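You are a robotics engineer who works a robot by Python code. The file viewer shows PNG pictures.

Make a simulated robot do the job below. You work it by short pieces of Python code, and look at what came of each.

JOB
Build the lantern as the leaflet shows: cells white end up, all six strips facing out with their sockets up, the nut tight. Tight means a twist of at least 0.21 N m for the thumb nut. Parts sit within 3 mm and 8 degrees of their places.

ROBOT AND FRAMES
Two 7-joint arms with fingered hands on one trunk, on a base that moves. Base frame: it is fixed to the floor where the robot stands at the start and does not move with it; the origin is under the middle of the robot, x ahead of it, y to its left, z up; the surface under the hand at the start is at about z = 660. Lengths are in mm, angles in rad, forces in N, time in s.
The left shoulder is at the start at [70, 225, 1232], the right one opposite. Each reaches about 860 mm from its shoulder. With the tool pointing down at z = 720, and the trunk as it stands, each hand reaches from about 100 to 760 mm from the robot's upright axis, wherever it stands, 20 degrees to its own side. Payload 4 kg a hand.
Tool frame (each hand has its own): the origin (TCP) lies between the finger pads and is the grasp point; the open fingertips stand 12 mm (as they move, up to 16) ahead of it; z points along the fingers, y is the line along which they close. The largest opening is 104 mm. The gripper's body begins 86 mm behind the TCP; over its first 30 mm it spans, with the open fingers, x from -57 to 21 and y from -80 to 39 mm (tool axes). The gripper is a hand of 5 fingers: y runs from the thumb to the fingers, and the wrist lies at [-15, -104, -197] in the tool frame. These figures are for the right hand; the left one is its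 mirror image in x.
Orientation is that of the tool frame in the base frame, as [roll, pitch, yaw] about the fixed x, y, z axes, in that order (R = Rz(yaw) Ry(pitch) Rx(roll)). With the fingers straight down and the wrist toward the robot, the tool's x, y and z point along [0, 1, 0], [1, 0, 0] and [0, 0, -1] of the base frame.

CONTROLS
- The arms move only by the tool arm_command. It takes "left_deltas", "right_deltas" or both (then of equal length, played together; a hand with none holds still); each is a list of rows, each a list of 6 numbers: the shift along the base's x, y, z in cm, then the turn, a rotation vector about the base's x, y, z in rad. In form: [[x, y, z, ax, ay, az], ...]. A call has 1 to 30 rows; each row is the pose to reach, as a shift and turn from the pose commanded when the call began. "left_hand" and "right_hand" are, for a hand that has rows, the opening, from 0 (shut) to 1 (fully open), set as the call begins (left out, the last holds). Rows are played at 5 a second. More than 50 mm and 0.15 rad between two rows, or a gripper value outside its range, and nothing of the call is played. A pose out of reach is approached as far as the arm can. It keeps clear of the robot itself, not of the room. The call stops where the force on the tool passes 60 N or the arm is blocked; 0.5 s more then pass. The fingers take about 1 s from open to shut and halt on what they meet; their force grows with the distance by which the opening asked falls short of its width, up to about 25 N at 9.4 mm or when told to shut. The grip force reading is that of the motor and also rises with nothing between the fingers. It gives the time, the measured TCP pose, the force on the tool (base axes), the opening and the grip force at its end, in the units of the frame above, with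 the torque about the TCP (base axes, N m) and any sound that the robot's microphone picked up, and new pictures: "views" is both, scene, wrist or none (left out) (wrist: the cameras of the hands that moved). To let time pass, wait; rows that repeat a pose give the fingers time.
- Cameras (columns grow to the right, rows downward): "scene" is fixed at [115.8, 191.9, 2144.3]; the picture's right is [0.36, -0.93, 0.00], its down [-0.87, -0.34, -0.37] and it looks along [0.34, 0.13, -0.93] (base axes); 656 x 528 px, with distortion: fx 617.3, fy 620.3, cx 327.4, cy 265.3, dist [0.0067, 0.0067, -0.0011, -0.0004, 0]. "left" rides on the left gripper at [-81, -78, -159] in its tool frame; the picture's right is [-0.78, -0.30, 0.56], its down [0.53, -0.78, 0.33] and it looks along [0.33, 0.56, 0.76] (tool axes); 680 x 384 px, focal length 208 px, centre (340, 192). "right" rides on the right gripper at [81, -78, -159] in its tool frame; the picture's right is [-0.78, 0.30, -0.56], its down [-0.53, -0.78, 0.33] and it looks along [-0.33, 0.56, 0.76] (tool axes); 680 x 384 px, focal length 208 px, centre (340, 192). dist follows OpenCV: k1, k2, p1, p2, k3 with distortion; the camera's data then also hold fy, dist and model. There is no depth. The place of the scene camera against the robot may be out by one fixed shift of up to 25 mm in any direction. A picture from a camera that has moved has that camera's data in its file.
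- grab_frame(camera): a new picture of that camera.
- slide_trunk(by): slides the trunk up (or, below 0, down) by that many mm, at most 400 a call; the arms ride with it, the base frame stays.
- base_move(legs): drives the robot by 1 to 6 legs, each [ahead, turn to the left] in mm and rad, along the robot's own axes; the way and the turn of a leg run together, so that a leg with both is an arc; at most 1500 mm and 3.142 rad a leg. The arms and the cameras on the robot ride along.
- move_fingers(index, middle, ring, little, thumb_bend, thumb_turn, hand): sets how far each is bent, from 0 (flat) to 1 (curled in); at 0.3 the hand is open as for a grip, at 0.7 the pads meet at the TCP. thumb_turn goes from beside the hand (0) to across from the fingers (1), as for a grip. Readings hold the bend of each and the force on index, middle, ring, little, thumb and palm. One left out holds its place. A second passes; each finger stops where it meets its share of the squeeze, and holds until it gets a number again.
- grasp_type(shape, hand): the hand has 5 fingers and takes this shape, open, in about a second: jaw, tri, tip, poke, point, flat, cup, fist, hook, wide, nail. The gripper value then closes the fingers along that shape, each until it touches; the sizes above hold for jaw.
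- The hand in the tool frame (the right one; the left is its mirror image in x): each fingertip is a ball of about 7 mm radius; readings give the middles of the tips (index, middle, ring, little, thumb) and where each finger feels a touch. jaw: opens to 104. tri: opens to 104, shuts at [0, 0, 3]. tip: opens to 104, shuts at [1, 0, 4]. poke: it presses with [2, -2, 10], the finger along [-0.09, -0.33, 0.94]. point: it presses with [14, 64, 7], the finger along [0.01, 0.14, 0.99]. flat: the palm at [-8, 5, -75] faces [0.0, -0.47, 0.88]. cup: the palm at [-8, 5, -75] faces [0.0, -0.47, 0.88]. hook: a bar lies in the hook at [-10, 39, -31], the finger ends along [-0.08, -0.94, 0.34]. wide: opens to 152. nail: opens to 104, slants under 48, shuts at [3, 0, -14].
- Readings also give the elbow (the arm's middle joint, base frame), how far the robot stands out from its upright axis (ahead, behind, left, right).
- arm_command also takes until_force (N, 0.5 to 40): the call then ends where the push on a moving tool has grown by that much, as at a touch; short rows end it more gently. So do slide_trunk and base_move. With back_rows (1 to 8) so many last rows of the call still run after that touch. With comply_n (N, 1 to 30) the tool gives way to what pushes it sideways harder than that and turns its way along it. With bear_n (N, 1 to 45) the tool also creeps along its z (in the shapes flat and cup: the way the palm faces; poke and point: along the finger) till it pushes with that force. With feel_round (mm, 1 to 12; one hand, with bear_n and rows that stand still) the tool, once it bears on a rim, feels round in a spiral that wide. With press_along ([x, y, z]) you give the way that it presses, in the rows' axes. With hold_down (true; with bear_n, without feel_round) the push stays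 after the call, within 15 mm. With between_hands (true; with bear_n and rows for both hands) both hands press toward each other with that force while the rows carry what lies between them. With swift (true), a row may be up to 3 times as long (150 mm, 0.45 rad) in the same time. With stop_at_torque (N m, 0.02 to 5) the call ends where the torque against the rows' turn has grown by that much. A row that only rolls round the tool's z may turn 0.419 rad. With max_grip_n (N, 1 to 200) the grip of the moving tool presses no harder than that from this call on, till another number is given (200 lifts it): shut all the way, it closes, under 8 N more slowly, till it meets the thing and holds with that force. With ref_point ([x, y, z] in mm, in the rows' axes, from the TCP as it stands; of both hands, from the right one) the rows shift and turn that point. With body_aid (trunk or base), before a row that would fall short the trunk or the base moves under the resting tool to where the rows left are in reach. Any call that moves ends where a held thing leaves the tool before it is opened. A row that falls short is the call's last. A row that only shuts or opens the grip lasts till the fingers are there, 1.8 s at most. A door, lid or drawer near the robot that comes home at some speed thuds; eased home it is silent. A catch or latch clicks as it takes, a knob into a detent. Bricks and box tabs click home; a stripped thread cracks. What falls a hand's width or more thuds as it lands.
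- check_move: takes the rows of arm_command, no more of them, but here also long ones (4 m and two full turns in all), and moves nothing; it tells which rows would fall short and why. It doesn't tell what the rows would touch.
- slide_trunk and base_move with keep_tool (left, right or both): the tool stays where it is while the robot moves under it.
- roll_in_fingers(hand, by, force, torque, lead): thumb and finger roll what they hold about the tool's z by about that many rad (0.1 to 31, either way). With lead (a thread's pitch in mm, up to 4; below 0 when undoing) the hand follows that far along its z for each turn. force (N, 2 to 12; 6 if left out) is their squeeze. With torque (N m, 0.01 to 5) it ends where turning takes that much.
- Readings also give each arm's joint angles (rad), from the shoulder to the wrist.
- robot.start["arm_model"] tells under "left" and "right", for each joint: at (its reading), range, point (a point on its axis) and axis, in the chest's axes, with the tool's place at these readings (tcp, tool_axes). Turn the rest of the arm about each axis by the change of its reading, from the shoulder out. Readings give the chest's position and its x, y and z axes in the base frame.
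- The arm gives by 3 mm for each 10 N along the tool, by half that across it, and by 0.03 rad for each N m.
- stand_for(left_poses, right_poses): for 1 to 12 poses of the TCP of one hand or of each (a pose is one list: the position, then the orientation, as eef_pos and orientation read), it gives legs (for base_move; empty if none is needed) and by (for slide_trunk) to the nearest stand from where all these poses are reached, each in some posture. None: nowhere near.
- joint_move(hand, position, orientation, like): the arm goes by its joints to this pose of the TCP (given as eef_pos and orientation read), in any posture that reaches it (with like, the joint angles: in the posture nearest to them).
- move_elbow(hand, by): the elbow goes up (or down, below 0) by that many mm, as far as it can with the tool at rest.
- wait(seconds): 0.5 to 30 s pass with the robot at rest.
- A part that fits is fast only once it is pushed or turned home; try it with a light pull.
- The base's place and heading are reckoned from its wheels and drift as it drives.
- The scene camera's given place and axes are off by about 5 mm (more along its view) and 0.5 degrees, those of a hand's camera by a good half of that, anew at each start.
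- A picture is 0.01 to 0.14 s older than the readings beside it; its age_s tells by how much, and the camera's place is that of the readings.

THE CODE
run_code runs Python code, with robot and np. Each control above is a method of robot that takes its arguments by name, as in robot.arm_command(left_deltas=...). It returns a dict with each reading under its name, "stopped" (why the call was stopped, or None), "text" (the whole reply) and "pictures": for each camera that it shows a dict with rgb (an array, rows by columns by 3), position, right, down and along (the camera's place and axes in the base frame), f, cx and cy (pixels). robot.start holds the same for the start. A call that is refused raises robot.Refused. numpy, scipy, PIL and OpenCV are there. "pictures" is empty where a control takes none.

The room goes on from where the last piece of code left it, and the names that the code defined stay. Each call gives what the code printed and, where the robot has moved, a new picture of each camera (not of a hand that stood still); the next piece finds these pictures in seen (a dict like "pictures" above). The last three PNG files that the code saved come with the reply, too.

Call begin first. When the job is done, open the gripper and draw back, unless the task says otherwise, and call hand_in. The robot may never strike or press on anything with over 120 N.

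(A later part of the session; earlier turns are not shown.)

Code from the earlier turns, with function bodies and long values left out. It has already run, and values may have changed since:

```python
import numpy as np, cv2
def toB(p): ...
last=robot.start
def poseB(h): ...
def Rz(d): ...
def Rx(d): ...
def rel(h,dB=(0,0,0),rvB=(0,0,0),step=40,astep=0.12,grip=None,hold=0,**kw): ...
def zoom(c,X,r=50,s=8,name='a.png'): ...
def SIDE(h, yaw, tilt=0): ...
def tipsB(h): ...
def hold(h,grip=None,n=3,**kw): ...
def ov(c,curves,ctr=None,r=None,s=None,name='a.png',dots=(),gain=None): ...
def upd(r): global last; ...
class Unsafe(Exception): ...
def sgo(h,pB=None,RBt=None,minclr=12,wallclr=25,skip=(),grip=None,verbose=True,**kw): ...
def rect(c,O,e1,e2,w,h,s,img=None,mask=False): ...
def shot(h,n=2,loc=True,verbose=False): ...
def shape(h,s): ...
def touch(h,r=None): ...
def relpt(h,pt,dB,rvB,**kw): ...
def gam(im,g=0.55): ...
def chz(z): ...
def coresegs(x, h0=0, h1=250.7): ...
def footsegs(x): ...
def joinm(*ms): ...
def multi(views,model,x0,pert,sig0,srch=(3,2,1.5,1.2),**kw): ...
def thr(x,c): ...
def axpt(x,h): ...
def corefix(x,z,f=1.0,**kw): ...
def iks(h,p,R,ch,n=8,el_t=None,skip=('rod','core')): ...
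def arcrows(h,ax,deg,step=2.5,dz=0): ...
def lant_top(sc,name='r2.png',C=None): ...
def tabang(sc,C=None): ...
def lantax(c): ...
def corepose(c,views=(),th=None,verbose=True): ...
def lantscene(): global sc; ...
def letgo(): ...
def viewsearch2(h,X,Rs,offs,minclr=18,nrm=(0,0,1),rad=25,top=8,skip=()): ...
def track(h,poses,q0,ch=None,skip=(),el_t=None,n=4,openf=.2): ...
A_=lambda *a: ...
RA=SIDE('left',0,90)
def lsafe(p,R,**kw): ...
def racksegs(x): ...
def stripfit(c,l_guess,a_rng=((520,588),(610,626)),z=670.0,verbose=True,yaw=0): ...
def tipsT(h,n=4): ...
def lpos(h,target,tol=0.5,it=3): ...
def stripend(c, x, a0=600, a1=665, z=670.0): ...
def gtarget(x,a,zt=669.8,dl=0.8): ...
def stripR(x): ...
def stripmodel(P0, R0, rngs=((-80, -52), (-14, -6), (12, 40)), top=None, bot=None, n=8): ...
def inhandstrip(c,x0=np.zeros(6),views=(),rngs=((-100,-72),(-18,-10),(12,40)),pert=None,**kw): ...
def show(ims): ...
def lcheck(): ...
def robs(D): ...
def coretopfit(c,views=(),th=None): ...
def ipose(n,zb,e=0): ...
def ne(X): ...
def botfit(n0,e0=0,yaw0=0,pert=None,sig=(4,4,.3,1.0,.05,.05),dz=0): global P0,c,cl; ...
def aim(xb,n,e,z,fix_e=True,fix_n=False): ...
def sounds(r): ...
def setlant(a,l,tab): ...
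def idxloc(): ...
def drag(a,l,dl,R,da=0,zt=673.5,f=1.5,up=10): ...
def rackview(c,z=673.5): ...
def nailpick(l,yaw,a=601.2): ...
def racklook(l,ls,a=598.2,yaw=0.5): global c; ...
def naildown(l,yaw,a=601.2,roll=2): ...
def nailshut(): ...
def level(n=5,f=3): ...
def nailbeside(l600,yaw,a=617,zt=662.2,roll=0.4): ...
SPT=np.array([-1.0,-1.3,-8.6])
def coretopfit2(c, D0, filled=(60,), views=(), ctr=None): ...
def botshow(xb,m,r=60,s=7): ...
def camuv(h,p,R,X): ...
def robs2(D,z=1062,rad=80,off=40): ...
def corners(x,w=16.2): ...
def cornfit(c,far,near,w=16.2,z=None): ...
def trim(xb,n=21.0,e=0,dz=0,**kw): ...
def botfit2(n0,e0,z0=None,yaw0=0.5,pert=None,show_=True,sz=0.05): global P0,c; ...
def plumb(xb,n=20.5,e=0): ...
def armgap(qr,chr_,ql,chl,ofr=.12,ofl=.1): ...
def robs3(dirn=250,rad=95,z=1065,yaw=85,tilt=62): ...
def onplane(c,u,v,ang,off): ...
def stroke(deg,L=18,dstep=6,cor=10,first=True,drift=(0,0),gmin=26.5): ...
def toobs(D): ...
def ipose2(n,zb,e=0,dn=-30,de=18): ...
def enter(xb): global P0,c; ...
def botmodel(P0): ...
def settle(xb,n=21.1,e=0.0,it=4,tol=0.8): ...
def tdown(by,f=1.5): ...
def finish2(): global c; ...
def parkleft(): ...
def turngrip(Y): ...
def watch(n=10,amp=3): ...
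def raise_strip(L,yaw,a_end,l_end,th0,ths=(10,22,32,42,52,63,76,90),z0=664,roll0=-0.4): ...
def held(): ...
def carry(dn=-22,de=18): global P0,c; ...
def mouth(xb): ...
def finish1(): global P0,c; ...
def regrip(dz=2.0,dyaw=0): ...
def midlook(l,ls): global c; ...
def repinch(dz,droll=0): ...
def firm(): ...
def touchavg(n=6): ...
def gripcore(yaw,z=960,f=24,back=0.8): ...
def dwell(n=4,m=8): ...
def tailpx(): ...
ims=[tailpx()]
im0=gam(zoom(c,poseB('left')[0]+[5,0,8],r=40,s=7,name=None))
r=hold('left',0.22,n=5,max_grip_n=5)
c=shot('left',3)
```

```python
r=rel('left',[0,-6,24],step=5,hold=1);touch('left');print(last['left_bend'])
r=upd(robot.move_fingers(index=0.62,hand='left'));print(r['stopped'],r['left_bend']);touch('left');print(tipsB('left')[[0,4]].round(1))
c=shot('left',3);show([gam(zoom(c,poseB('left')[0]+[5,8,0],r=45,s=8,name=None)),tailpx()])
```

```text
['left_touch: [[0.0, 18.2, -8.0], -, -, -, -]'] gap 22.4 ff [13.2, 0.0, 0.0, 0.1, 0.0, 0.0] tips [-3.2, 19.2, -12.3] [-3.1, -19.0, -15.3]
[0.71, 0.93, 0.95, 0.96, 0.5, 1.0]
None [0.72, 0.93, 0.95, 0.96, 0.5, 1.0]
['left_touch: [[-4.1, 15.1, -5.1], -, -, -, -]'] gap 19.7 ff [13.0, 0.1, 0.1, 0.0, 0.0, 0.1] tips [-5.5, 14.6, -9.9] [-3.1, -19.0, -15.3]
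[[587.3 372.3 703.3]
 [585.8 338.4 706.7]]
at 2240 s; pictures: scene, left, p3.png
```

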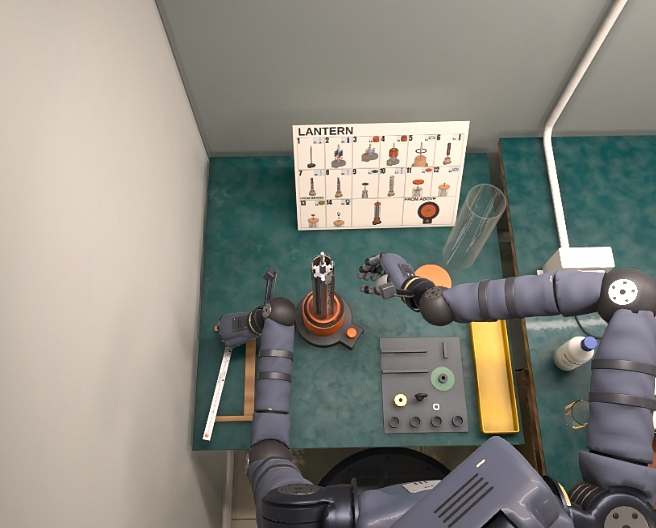

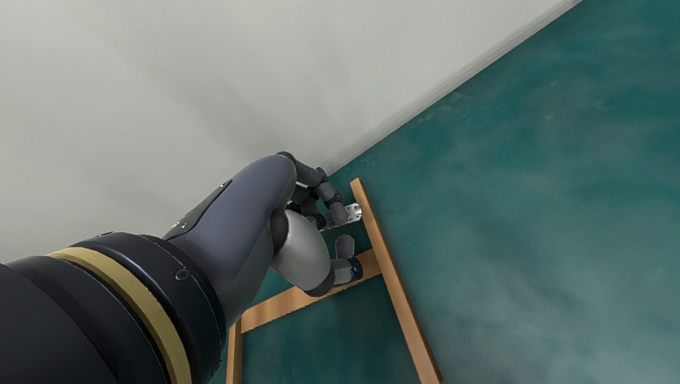

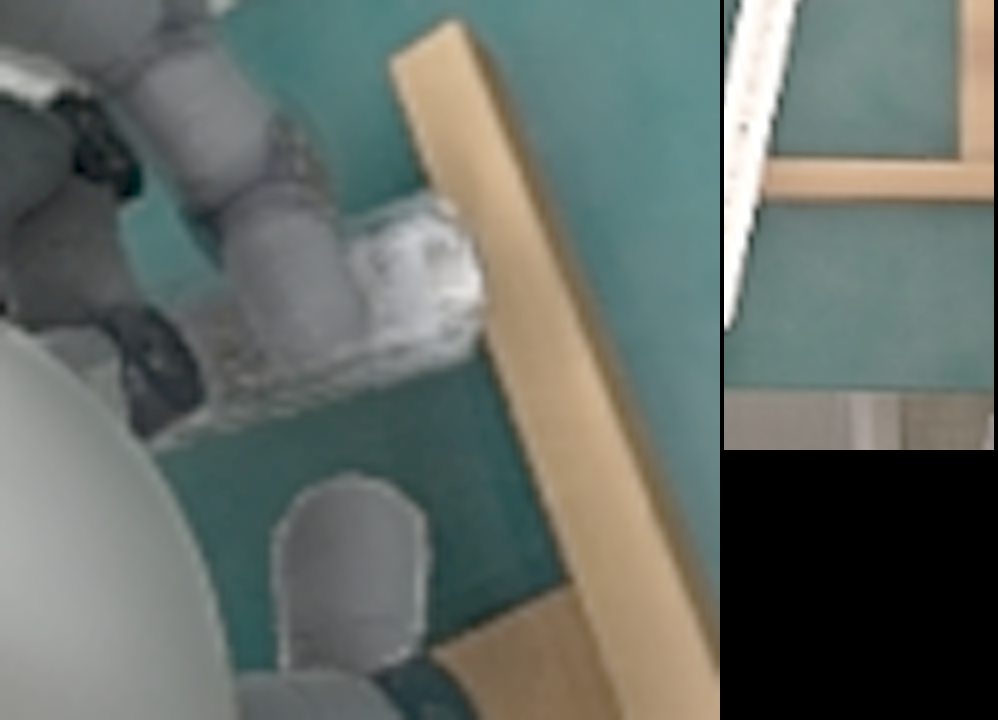

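```python
p,R=poseB('left');r=relpt('left',p+R@A_(-3,15,-6),[0,0,0],np.radians([0,0,7]),astep=0.05,hold=1);touch('left')
for k in range(3):
    r=upd(robot.wait(seconds=1.0));print(r['left_bend']);touch('left')
print(tipsB('left')[[0,4]].round(1))
c=shot('left',3);show([gam(zoom(c,poseB('left')[0]+[5,8,0],r=45,s=8,name=None)),tailpx()])
```

```text
['left_touch: [[-3.6, 14.1, 0.0], -, -, -, -]'] gap 17.9 ff [13.0, 0.0, 0.0, 0.1, 0.0, 0.1] tips [-5.4, 11.8, -5.2] [-3.1, -19.0, -15.3]
[0.67, 0.93, 0.95, 0.96, 0.5, 1.0]
['left_touch: [[-2.9, 20.5, 3.1], -, -, -, -]'] gap 23.7 ff [12.8, 0.1, 0.0, 0.0, 0.0, 0.0] tips [-5.4, 15.9, -2.1] [-3.1, -19.0, -15.3]
[0.61, 0.93, 0.95, 0.96, 0.5, 1.0]
['left_touch: [[-4.2, 25.6, 5.7], -, -, -, -]'] gap 29.5 ff [12.6, 0.1, 0.0, 0.0, 0.0, 0.0] tips [-5.0, 21.9, 1.1] [-3.1, -19.0, -15.3]
[0.6, 0.93, 0.95, 0.96, 0.5, 1.0]
['left_touch: [[-2.9, 26.1, 6.1], -, -, -, -]'] gap 29.5 ff [12.6, 0.0, 0.0, 0.0, 0.0, 0.1] tips [-5.0, 21.9, 1.1] [-3.1, -19.0, -15.3]
[[586.5 380.8 694.4]
 [590.5 339.2 708.4]]
at 2245 s; pictures: scene, left, p4.png
```

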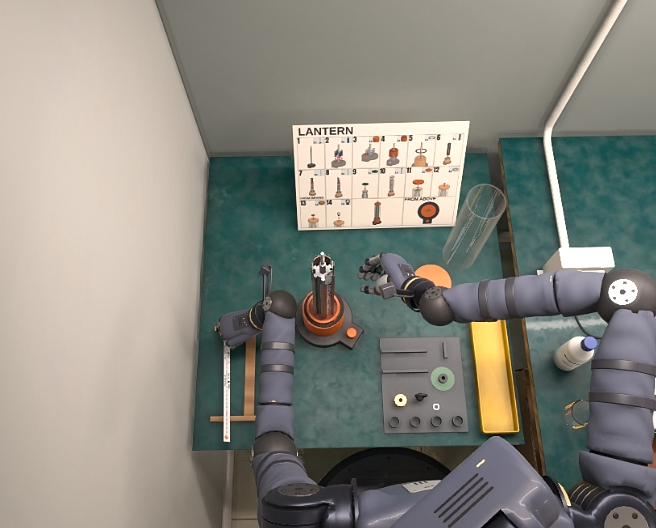

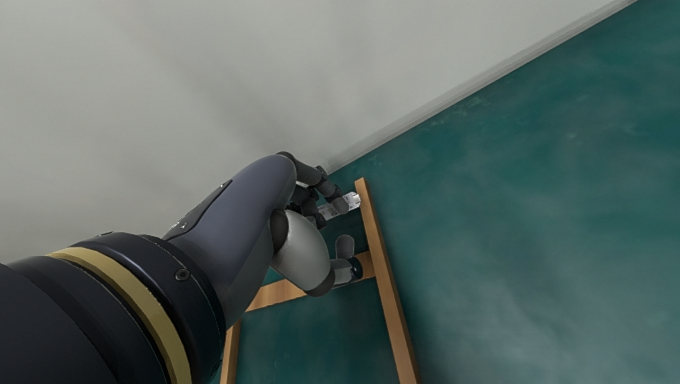

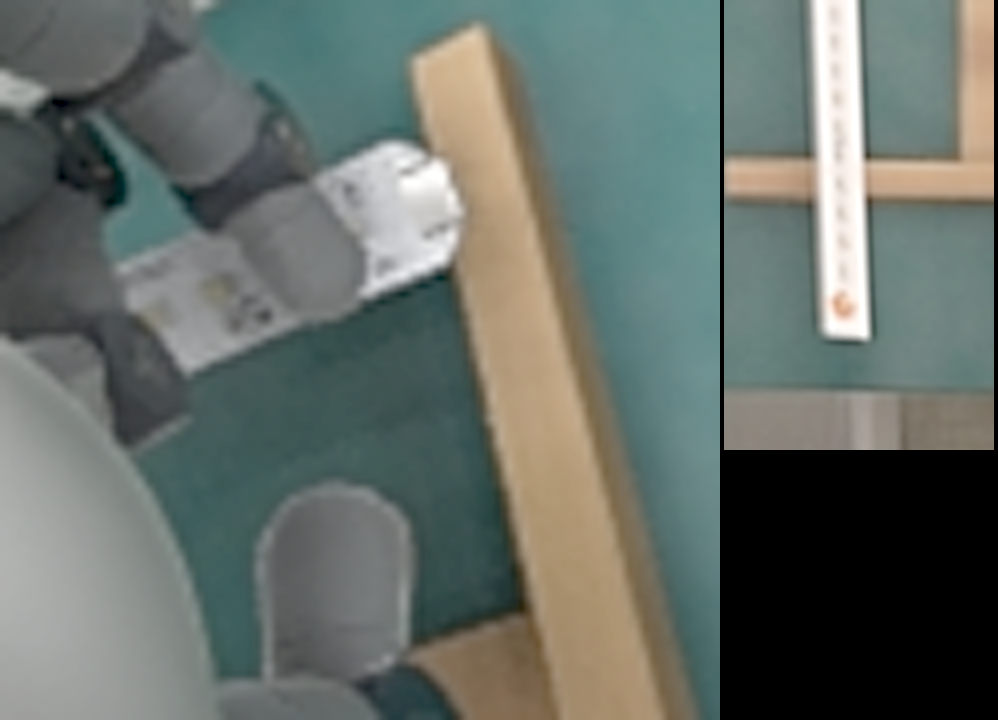

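```python
P=tipsB('left')[0]
r=relpt('left',P,[0,-6,-4],np.radians([0,-10,-1]),astep=0.04,until_force=2,hold=1);touch('left');print(tipsB('left')[[0,4]].round(1),lcheck())
ims=[tailpx()]
r=rel('left',[0,0,-14],step=1,until_force=2.0,hold=1);print(r['stopped'],tipsB('left')[[0,4]].round(1),toB(r['left_ft_force']).round(1));touch('left');ims.append(tailpx())
c=shot('left',3);show([gam(zoom(c,tipsB('left')[0]+[5,0,0],r=45,s=8,name=None))]+ims)
```

```text
['left_touch: [[-3.6, 25.9, 6.1], -, -, -, -]'] gap 29.5 ff [12.6, 0.1, 0.1, 0.0, 0.0, 0.0] tips [-5.0, 21.9, 1.1] [-3.1, -19.0, -15.3]
[[586.7 374.4 690. ]
 [587.7 332.8 704.7]] [243.13 256.07 877.6 ]
  >> stopped in row 12 (left hand): the force on the tool changed by as much as was asked; the commanded pose now lies on the row's line, as far along as the tool got
stopped in row 12 (left hand): the force on the tool changed by as much as was asked; the commanded pose now lies on the row's line, as far along as the tool got [[586.2 376.1 681.6]
 [587.2 334.5 696.2]] [-1.   0.2  1. ]
['left_touch: [[-4.6, 25.4, 6.0], -, -, -, -]'] gap 29.4 ff [12.4, 0.0, 0.0, 0.1, 0.0, 0.0] tips [-5.0, 21.9, 1.1] [-3.1, -19.0, -15.3]
at 2250 s; pictures: scene, left, p5.png
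```

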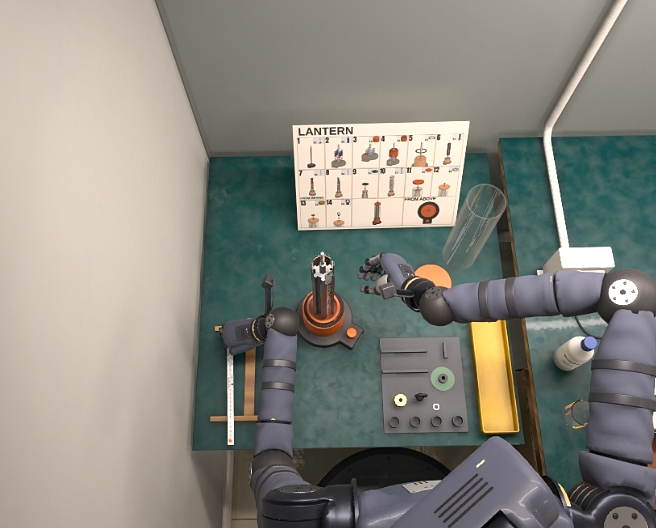

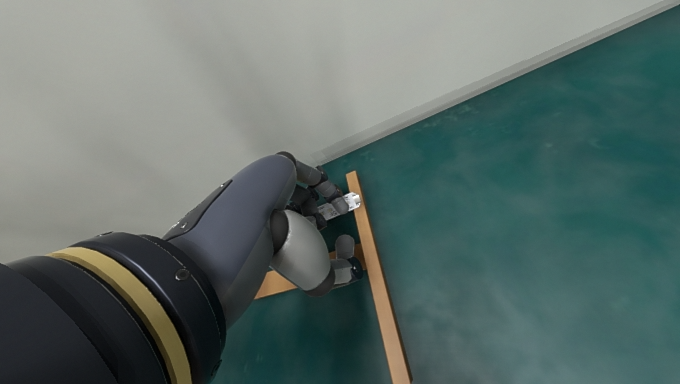

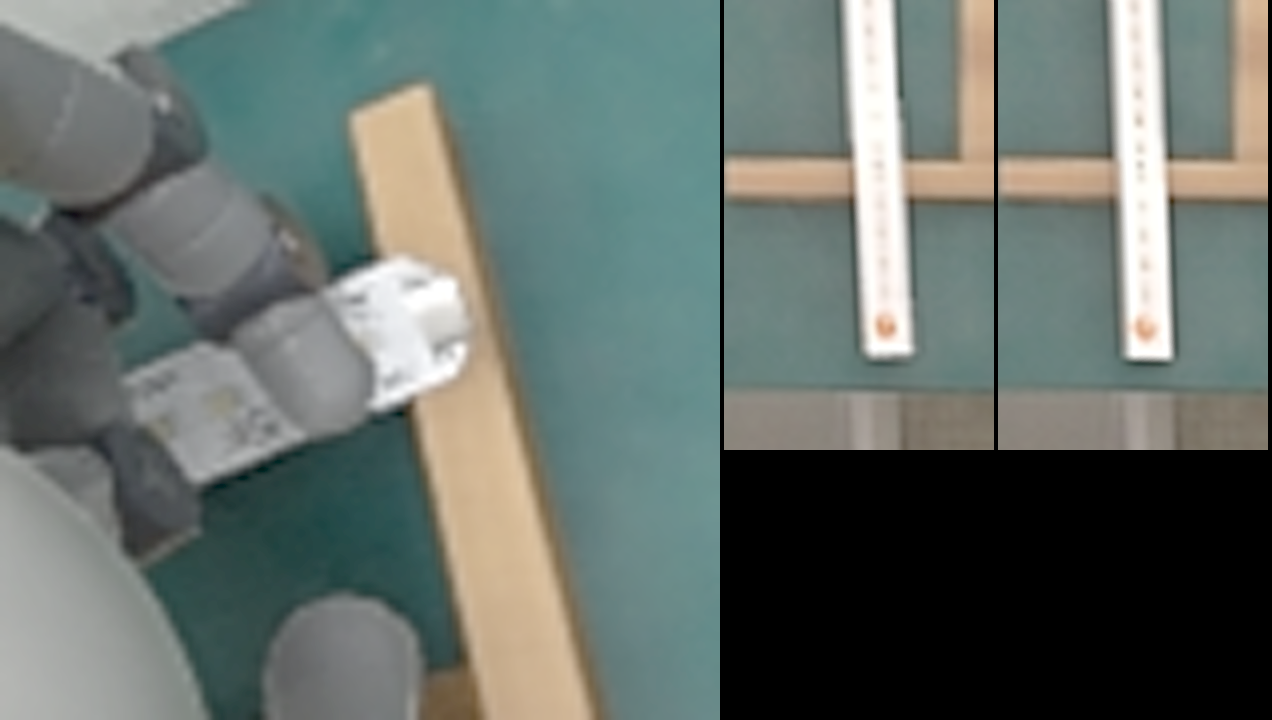

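```python
for k in range(4):
    r=rel('left',[0,-1.0,-2.0],step=0.8,until_force=10,hold=2);print(r['stopped'],tipsB('left')[0].round(1),toB(r['left_ft_force']).round(1));touch('left');sounds(r)
    if r['stopped'] or toB(r['left_ft_force'])[2]>10 or r['left_finger forces'][0]<3:break
c=shot('left',3);show([gam(zoom(c,tipsB('left')[0]+[5,0,0],r=45,s=8,name=None)),tailpx()])
```

```text
None [586.  375.1 680.7] [-0.6  1.   3.4]
['left_touch: [[-4.8, 27.4, 6.7], -, -, -, -]'] gap 30.6 ff [12.3, 0.0, 0.1, 0.0, 0.0, 0.0] tips [-5.0, 23.5, 1.1] [-3.1, -19.0, -15.3]
None [587.5 372.4 678. ] [0.1 0.4 3.2]
['left_touch: [[-6.4, 25.6, 5.0], -, -, -, -]'] gap 29.4 ff [9.4, 0.0, 0.0, 0.0, 0.0, 0.0] tips [-4.5, 22.1, 0.7] [-3.1, -19.0, -15.3]
None [586.8 371.2 677.6] [-0.6 -1.5  1.5]
['left_touch: [[-6.4, 24.5, 4.4], -, -, -, -]'] gap 27.8 ff [4.7, 0.0, 0.1, 0.1, 0.0, 0.0] tips [-4.5, 21.6, -0.1] [-3.3, -19.3, -14.8]
None [586.4 370.9 673.5] [-0.1  0.4 -0.2]
[] gap 28.5 ff [0.1, 0.0, 0.0, 0.1, 0.0, 0.0] tips [-4.5, 21.6, -0.1] [-3.3, -19.3, -14.8]
at 2255 s; pictures: scene, left, p6.png
```

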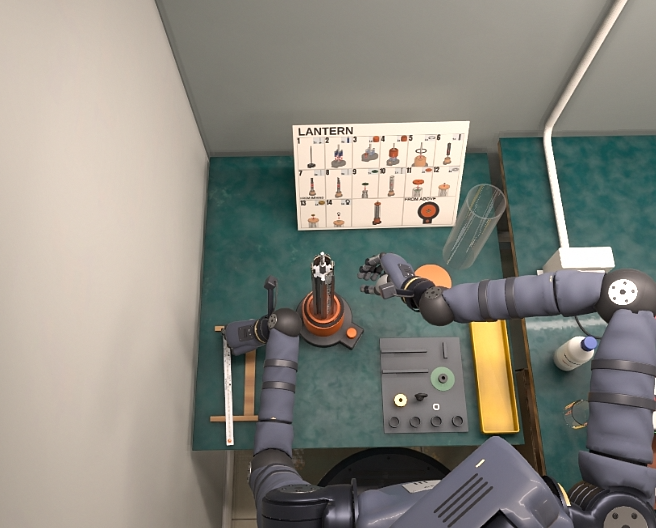

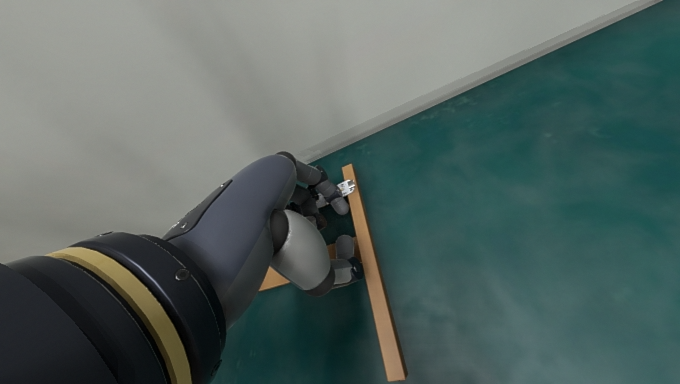

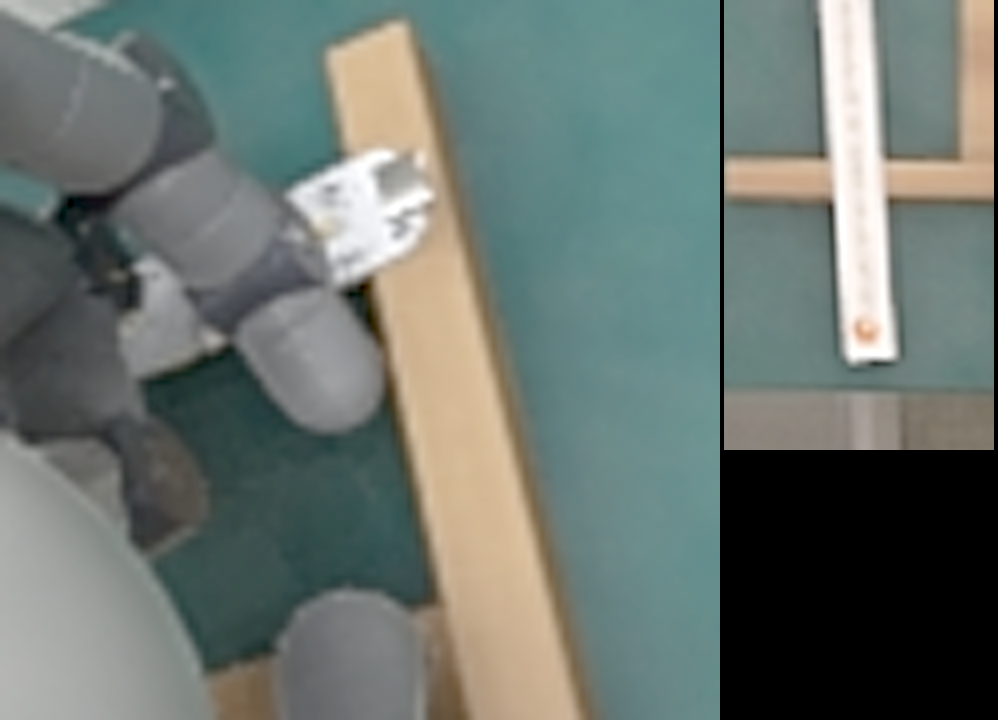

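```python
r=rel('left',[0,-4,4],step=2);touch('left')
r=rel('left',[0,-3,30],step=6,until_force=3);touch('left')
shape('left','nail');hold('left',0.22,n=5,max_grip_n=5);touch('left')
sgo('left',A_(560,385,705),Rz(2)@Rx(2)@RA,skip=('strips','table'),minclr=5,wallclr=5,until_force=3,step=15);print(lcheck())
c=shot('left',3)
x=stripfit(c,387,a_rng=((555,575),(575,594)),z=673.5,yaw=3.3)
sc=shot('scene',2);xs=stripfit(sc,387,a_rng=((330,370),(395,480)),z=673.5,yaw=3.3)
show([rackview(c),gam(rect(sc,A_(680,450,673.5),A_(0,-1,0),A_(-1,0,0),120,380,2.1))])
```

```text
[] gap 27.8 ff [0.0, 0.0, 0.0, 0.0, 0.0, 0.0] tips [-5.5, 20.0, -0.3] [-3.3, -19.3, -14.8]
[] gap 27.8 ff [0.0, 0.1, 0.0, 0.0, 0.0, 0.0] tips [-5.5, 20.0, -0.3] [-3.3, -19.3, -14.8]
[] gap 23.3 ff [0.1, 0.1, 0.0, 0.0, 0.1, 0.0] tips [-2.8, 18.4, -13.5] [-2.0, -19.7, -14.5]
left [557.9 383.7 704.3] elb [237. 290. 883.] [(26, 'wall', 2), (74, 'core', 65)]
[236.54 290.48 883.4 ]
strip [390.55   4.06  16.97] score 39
strip [390.32   3.84  16.78] score 36
at 2264 s; pictures: scene, left, p0.png
```

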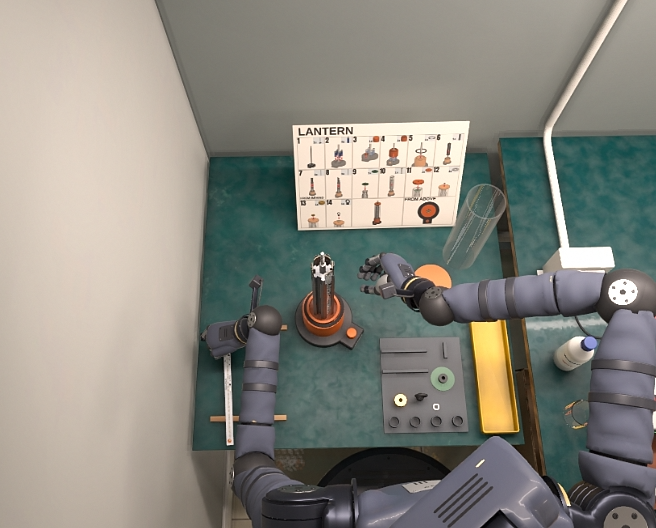

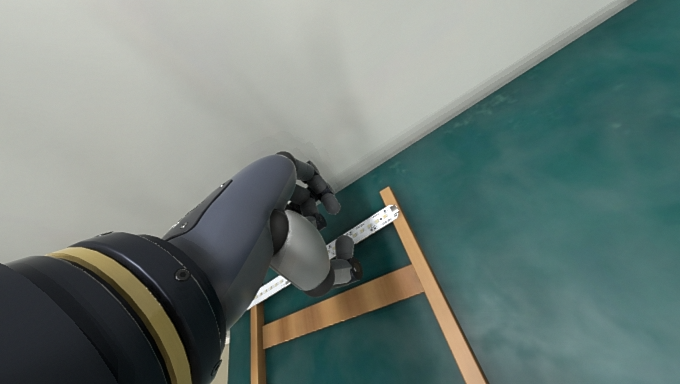

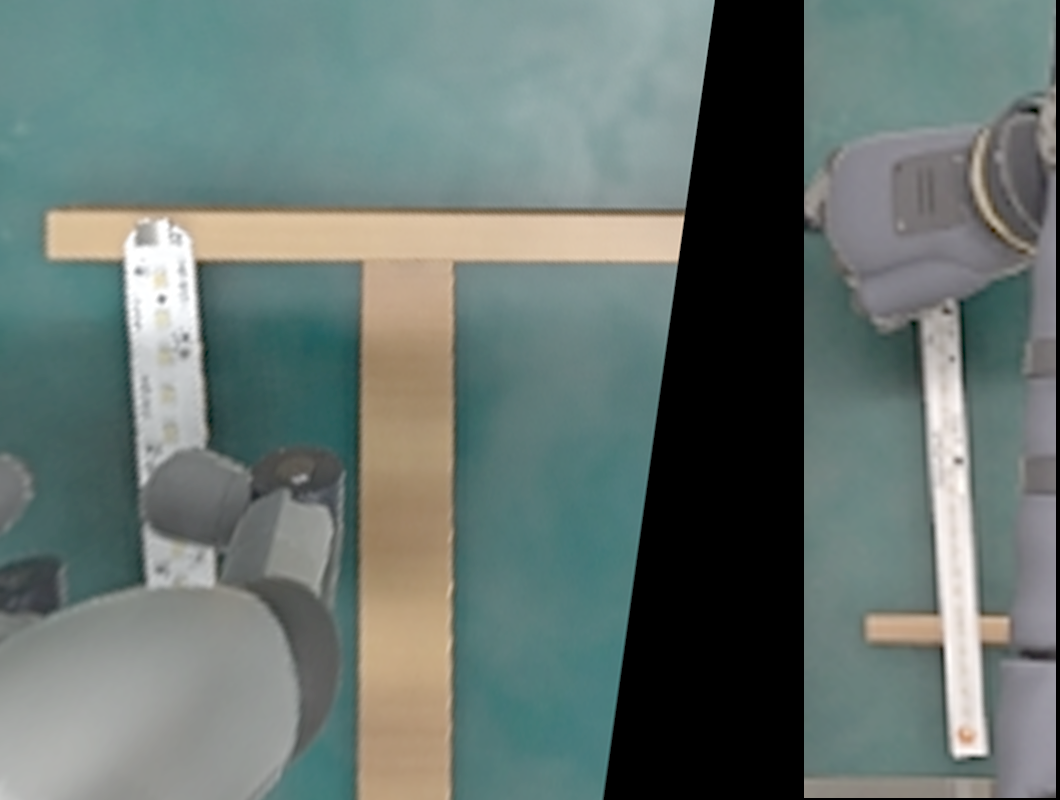

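```python
G=nailbeside(390.5,4.0,a=584,zt=663.0,roll=2.0);print(lcheck())
r=hold('left',0.0,n=6,max_grip_n=5);touch('left');print(toB(r['left_ft_force']).round(1));T=touchavg(6)
c=shot('left',2);show([gam(zoom(c,poseB('left')[0]+[10,0,5],r=50,s=8,name=None)),tailpx()])
```

```text
left [582.1 389.2 676.6] elb [268. 280. 892.] [(20, 'wall', 2), (68, 'core', 65)]
[581.7 389.2 670.9] roll 1.9
None [581.1 389.6 662.9] [581.  389.2 663. ]
[] gap 23.3 ff [0.0, 0.0, 0.0, 0.1, 0.0, 0.0] tips [-2.8, 18.4, -13.5] [-2.0, -19.7, -14.5]
roll 1.9 [[582.8 407.7 677. ]
 [584.5 369.7 676.7]]
[264.44 279.96 891.7 ]
['left_touch: [[-1.4, 6.6, -8.9], -, -, -, [-2.1, -8.2, -10.4]]'] gap 10.7 ff [5.0, 0.0, 0.0, 0.1, 6.6, 0.1] tips [-2.7, 12.1, -12.6] [-3.5, -14.4, -15.5]
[ 1.3 -0.8  2.4]
[[ -0.8   6.7  -8.8]
 [ -3.2  -9.2 -10.1]] 10.7 [5.9, 0.1, 0.0, 0.0, 7.7, 0.0]
at 2275 s; pictures: scene, left, p1.png
```

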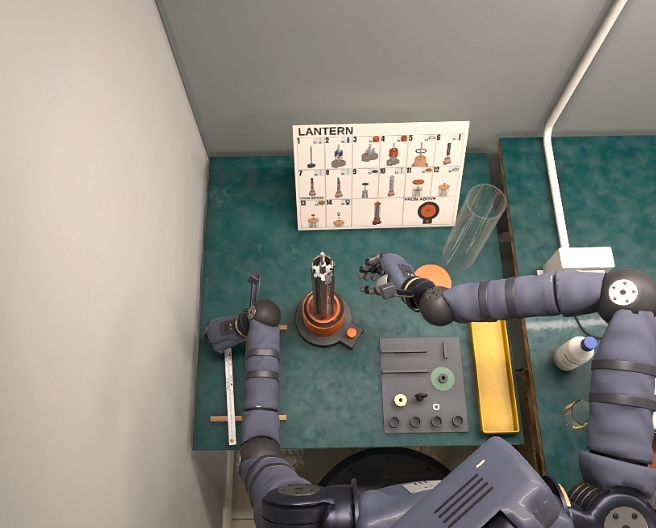

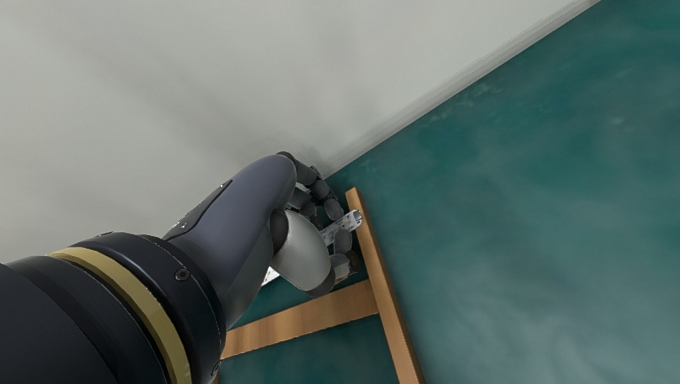

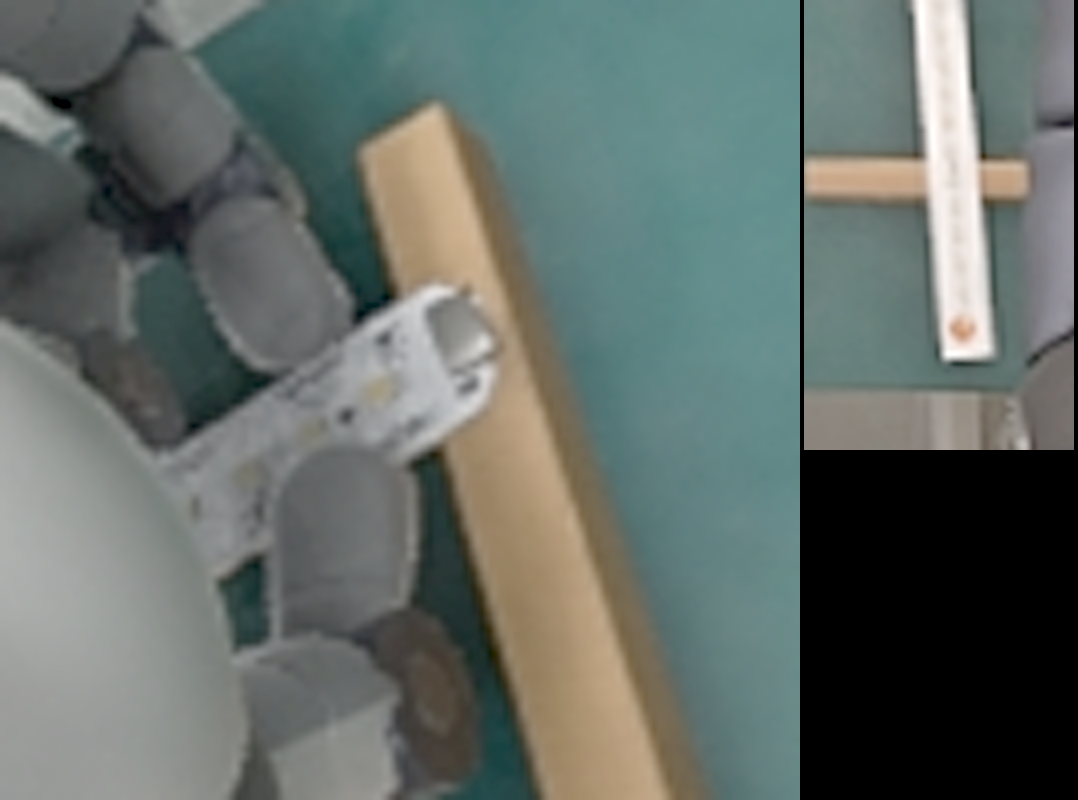

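```python
def tstat(tag=''):
    T=touchavg(4);print('   ',tag,'gf',last['left_finger_force'],poseB('left')[0].round(1));held()
r=rel('left',[0,0,3],step=1,hold=2);tstat('lift3');ims=[tailpx()]
r=rel('left',[0,0,4],step=2,hold=2);tstat('lift7');ims.append(tailpx())
p,R=poseB('left');r=relpt('left',p+R@SPT,[0,-24,0],np.radians([-1.5,0,-4]),step=4,astep=0.02,hold=1);tstat('moved');ims.append(tailpx())
for k in range(2):
    for by in(25,-25):r=upd(robot.slide_trunk(by=float(by),keep_tool='right',until_force=15));print(r['stopped'],r['left_finger_force'],r['left_finger forces'])
    tstat('trunk');ims.append(tailpx())
show(ims)
```

```text
[[ -3.7   5.4  -8.3]
 [ -1.4 -10.2  -8.4]] 6.3 [5.3, 0.1, 0.0, 0.1, 7.4, 0.0]
    lift3 gf 5.4 [580.6 389.9 666.2]
[[ -4.8   5.1  -6.8]
 [ -1.  -10.2  -8. ]] 6.4 [4.0, 0.0, 0.0, 0.0, 8.5, 0.0]
    lift7 gf 5.1 [581.7 389.9 670. ]
[[ -5.1   4.8  -6.9]
 [ -0.8 -10.   -8. ]] 6.4 [3.9, 0.0, 0.0, 0.0, 7.9, 0.0]
    moved gf 4.5 [581.3 365.9 671.2]
None 5.2 [3.7, 0.1, 0.0, 0.1, 7.6, 0.1]
None 4.5 [3.5, 0.1, 0.1, 0.0, 7.4, 0.1]
[[-4.2  5.4 -6.7]
 [-1.6 -9.8 -7.8]] 6.3 [3.6, 0.1, 0.0, 0.0, 7.4, 0.0]
    trunk gf 4.9 [581.9 365.9 671.7]
None 4.3 [3.6, 0.0, 0.0, 0.2, 7.4, 0.0]
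None 5.0 [3.5, 0.1, 0.1, 0.0, 7.5, 0.0]
[[ -4.    4.1  -7.2]
 [ -2.9 -10.9  -7.9]] 6.1 [3.5, 0.1, 0.1, 0.1, 7.6, 0.0]
    trunk gf 5.0 [581.1 366.4 670.5]
at 2298 s; pictures: scene, left, p2.png
```

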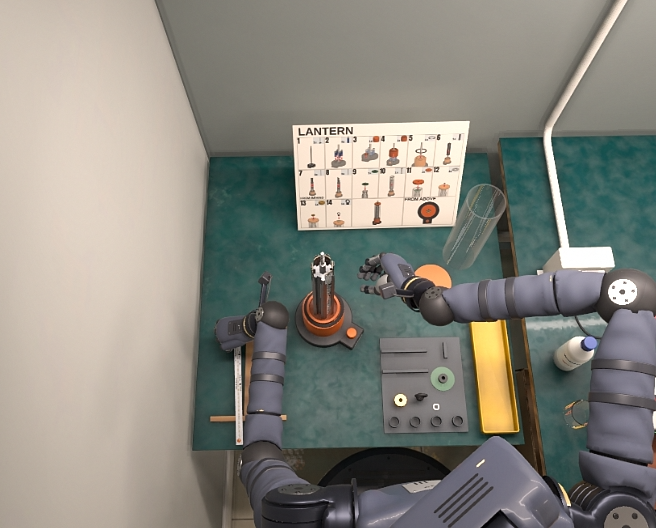

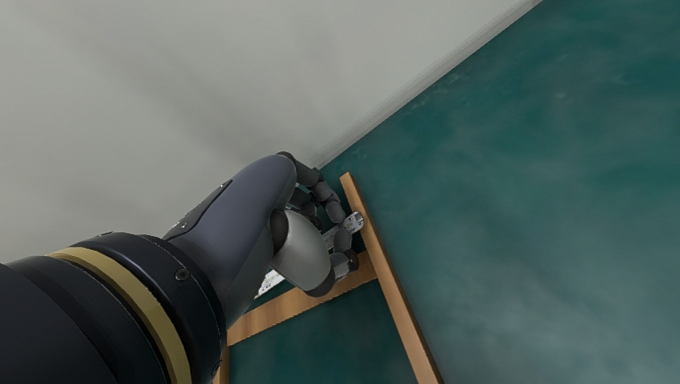

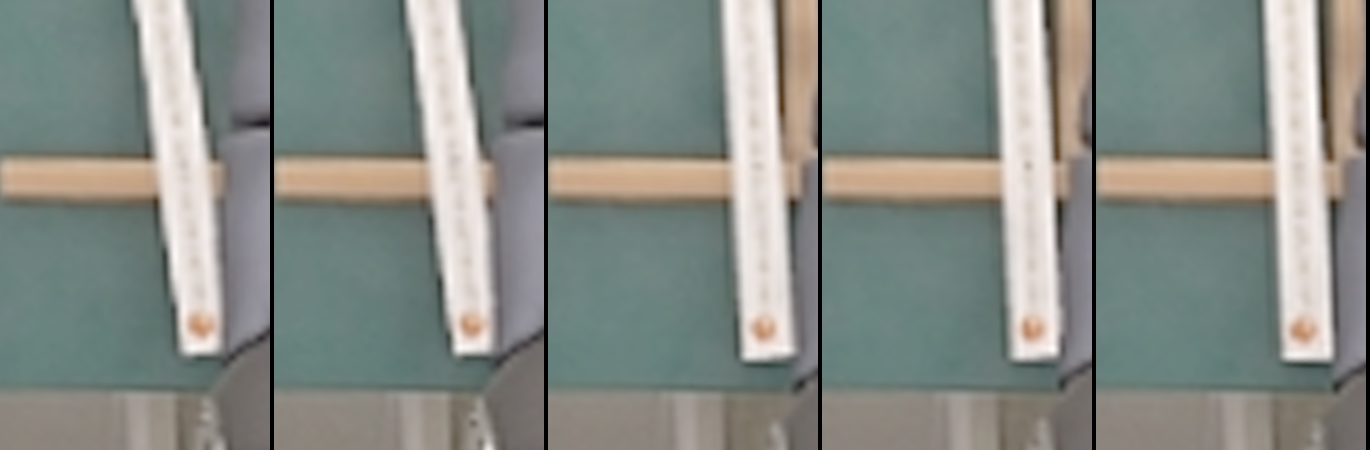

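```python
c=shot('left',4);p,R=poseB('left')
show([gam(zoom(c,p+[3,0,8],r=35,s=12,name=None))])
sc=shot('scene',2);xs=stripfit(sc,360,a_rng=((330,370),(395,480)),z=675,yaw=1.5);touch('left');print(R.round(3))
```

```text
strip [363.27   2.98  16.59] score 37
['left_touch: [[-3.9, 4.9, -7.4], -, -, -, [-2.9, -11.2, -8.2]]'] gap 6.1 ff [3.5, 0.1, 0.1, 0.1, 7.6, 0.0] tips [-4.0, 9.2, -13.3] [-3.1, -12.5, -14.8]
[[-1.   -0.   -0.  ]
 [-0.    1.    0.01]
 [ 0.    0.01 -1.  ]]
at 2298 s; pictures: p3.png
```

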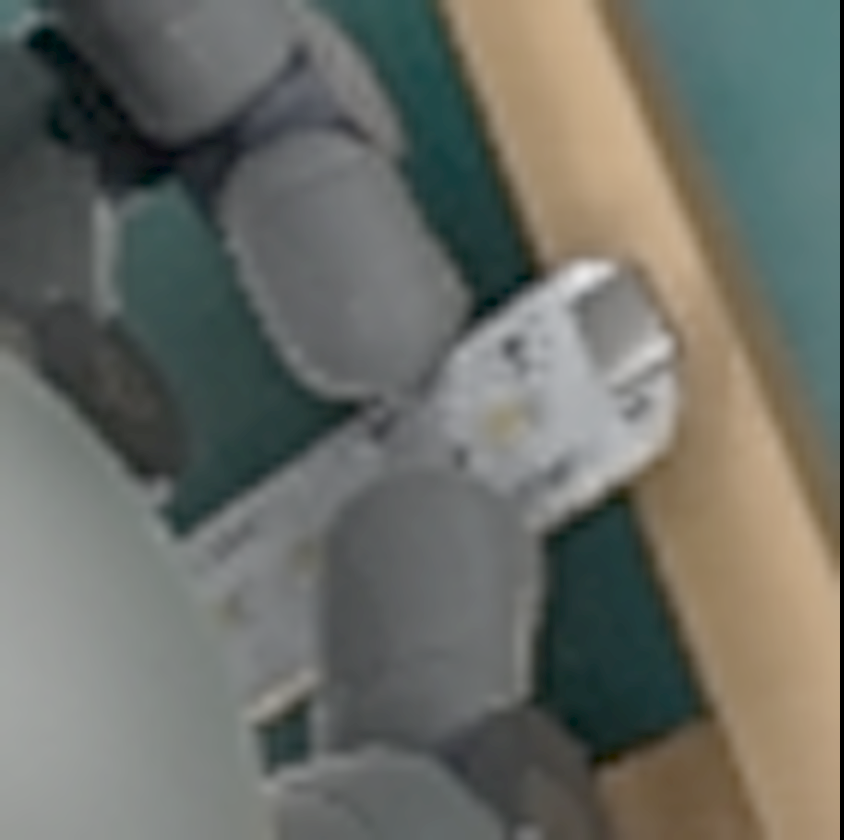

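```python
r=rel('left',[0,0,-3],step=1.5,hold=1,until_force=1.5);tstat('low')
r=hold('left',0.0,n=10,max_grip_n=9);touch('left');print(r['left_finger_force'])
for k in range(2):
    for by in(10,-10):r=upd(robot.slide_trunk(by=float(by),keep_tool='right',until_force=15));print(r['stopped'],r['left_finger_force'],r['left_finger forces'],r['left_finger_gap'])
touch('left')
c=shot('left',4);p,R=poseB('left')
show([gam(zoom(c,p+[3,0,8],r=35,s=12,name=None)),tailpx()])
```

```text
[[ -3.2   3.7  -7. ]
 [ -3.9 -10.9  -8.3]] 6.1 [3.3, 0.0, 0.1, 0.1, 8.3, 0.0]
    low gf 4.5 [580.7 365.8 667.7]
['left_touch: [[-4.0, 3.8, -6.4], -, -, -, [-4.0, -11.3, -7.2]]'] gap 3.2 ff [8.1, 0.0, 0.1, 0.0, 28.9, 0.0] tips [-5.5, 8.4, -13.3] [-2.5, -12.8, -14.2]
8.9
None 9.0 [8.1, 0.1, 0.0, 0.0, 25.3, 0.0] 2.7
None 9.0 [7.2, 0.0, 0.1, 0.0, 34.0, 0.0] 2.6
None 8.8 [7.1, 0.0, 0.1, 0.1, 32.9, 0.1] 2.2
None 8.9 [6.9, 0.1, 0.1, 0.0, 35.6, 0.0] 2.2
['left_touch: [[-2.7, 2.2, -7.4], -, -, -, [-4.2, -12.0, -8.2]]'] gap 2.2 ff [6.9, 0.1, 0.1, 0.0, 35.6, 0.0] tips [-4.9, 6.4, -12.7] [-3.1, -12.2, -15.5]
at 2307 s; pictures: scene, left, p4.png
```

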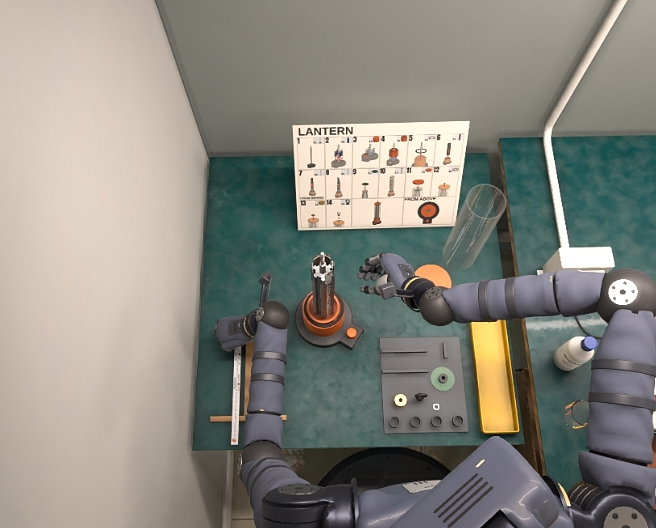

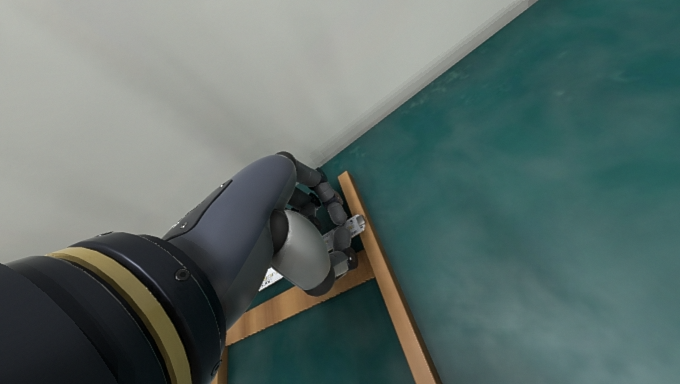

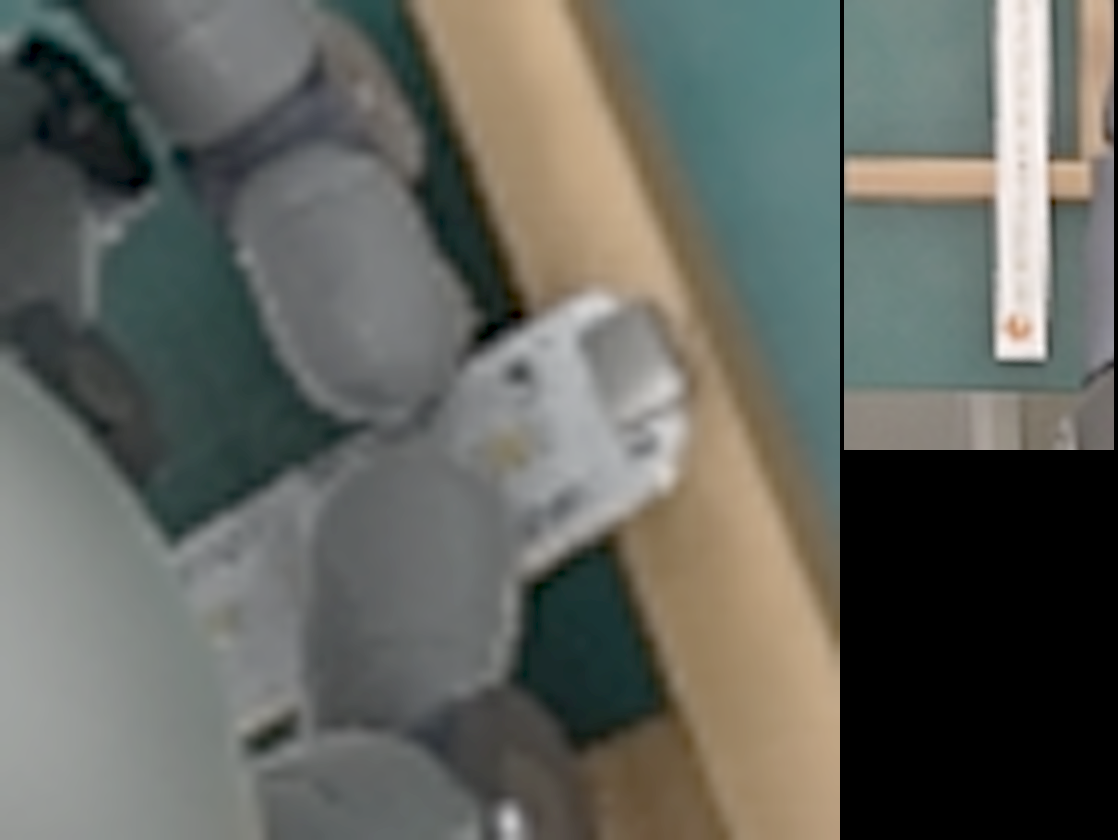

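```python
SPT0=SPT.copy();SPT=np.array([-3,-5.9,-7.9]);LP=264
r=rel('left',[0,0,18],step=4,hold=1);tstat('lift');im=[tailpx()]
def held():
    if max(last['left_finger forces'][0],last['left_finger forces'][4])<1.5:raise Unsafe('lost')
p,R=poseB('left');P0=p+R@SPT
for th in(10,22,32,42,52,63,76,90):
    s=th/90;R1=SIDE('left',0,90-th)
    P1=A_(P0[0]+(580-P0[0])*s,P0[1]+(355-P0[1])*s,686+LP*np.sin(np.radians(th)))
    r=sgo('left',P1-R1@SPT,R1,minclr=5,wallclr=3,skip=('strips','table'),step=8,astep=0.04,verbose=False)
    e=lcheck();print(th,poseB('left')[0].round(),'elb',e.round(),last['left_finger_gap'],last['left_finger_force'],last['left_finger forces'],[x for x in r['text'].split('\n') if 'left_touch' in x]);held()
    if e[1]>325:upd(robot.move_elbow(hand='left',by=-30));print(' elbow',lcheck().round())
c=shot('right',2);p,R=poseB('left');P0=p+R@SPT;ln=[np.array([P0,P0-[0,0,LP]])]
show([ov(c,ln,ctr=P0-[0,0,LP*.6],r=110,s=4,name=None,gain=0.7)])
```

```text
[[ -2.9   2.2  -8. ]
 [ -2.7 -12.   -8.2]] 2.2 [7.0, 0.1, 0.0, 0.0, 31.4, 0.0]
    lift gf 8.9 [581.8 364.9 686.4]
10 [582. 364. 723.] elb [223. 285. 883.] 2.0 9.5 [6.9, 0.1, 0.0, 0.1, 31.7, 0.0] ['left_touch: [[-3.3, 1.4, -8.0], -, -, -, [-3.0, -12.6, -8.0]]']
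22 [586. 365. 777.] elb [196. 294. 877.] 2.0 9.5 [7.0, 0.0, 0.1, 0.1, 31.7, 0.0] ['left_touch: [[-2.5, 1.7, -7.7], -, -, -, [-3.0, -11.3, -8.1]]']
32 [583. 364. 817.] elb [177. 297. 878.] 2.0 9.3 [6.8, 0.0, 0.0, 0.0, 31.7, 0.0] ['left_touch: [[-3.8, 2.9, -8.0], -, -, -, [-2.9, -12.1, -7.5]]']
42 [585. 363. 856.] elb [156. 291. 877.] 2.0 8.9 [6.8, 0.0, 0.0, 0.1, 31.5, 0.1] ['left_touch: [[-2.9, 1.7, -7.6], -, -, -, [-2.8, -12.0, -7.9]]']
52 [586. 363. 886.] elb [135. 290. 873.] 2.0 8.7 [6.8, 0.0, 0.0, 0.1, 31.6, 0.1] ['left_touch: [[-3.0, 2.2, -7.9], -, -, -, [-2.6, -11.5, -7.7]]']
63 [588. 362. 916.] elb [120. 286. 872.] 2.0 9.0 [6.6, 0.0, 0.1, 0.0, 31.5, 0.0] ['left_touch: [[-3.5, 2.3, -8.4], -, -, -, [-3.0, -12.2, -7.3]]']
76 [586. 360. 937.] elb [ 97. 258. 872.] 2.0 9.0 [6.8, 0.1, 0.0, 0.0, 31.5, 0.0] ['left_touch: [[-3.0, 1.7, -7.4], -, -, -, [-2.6, -12.0, -8.7]]']
90 [589. 361. 946.] elb [ 87. 236. 872.] 2.0 9.2 [6.7, 0.0, 0.1, 0.0, 31.4, 0.0] ['left_touch: [[-2.5, 1.8, -8.7], -, -, -, [-2.5, -11.6, -8.9]]']
at 2323 s; pictures: scene, left, p5.png
```

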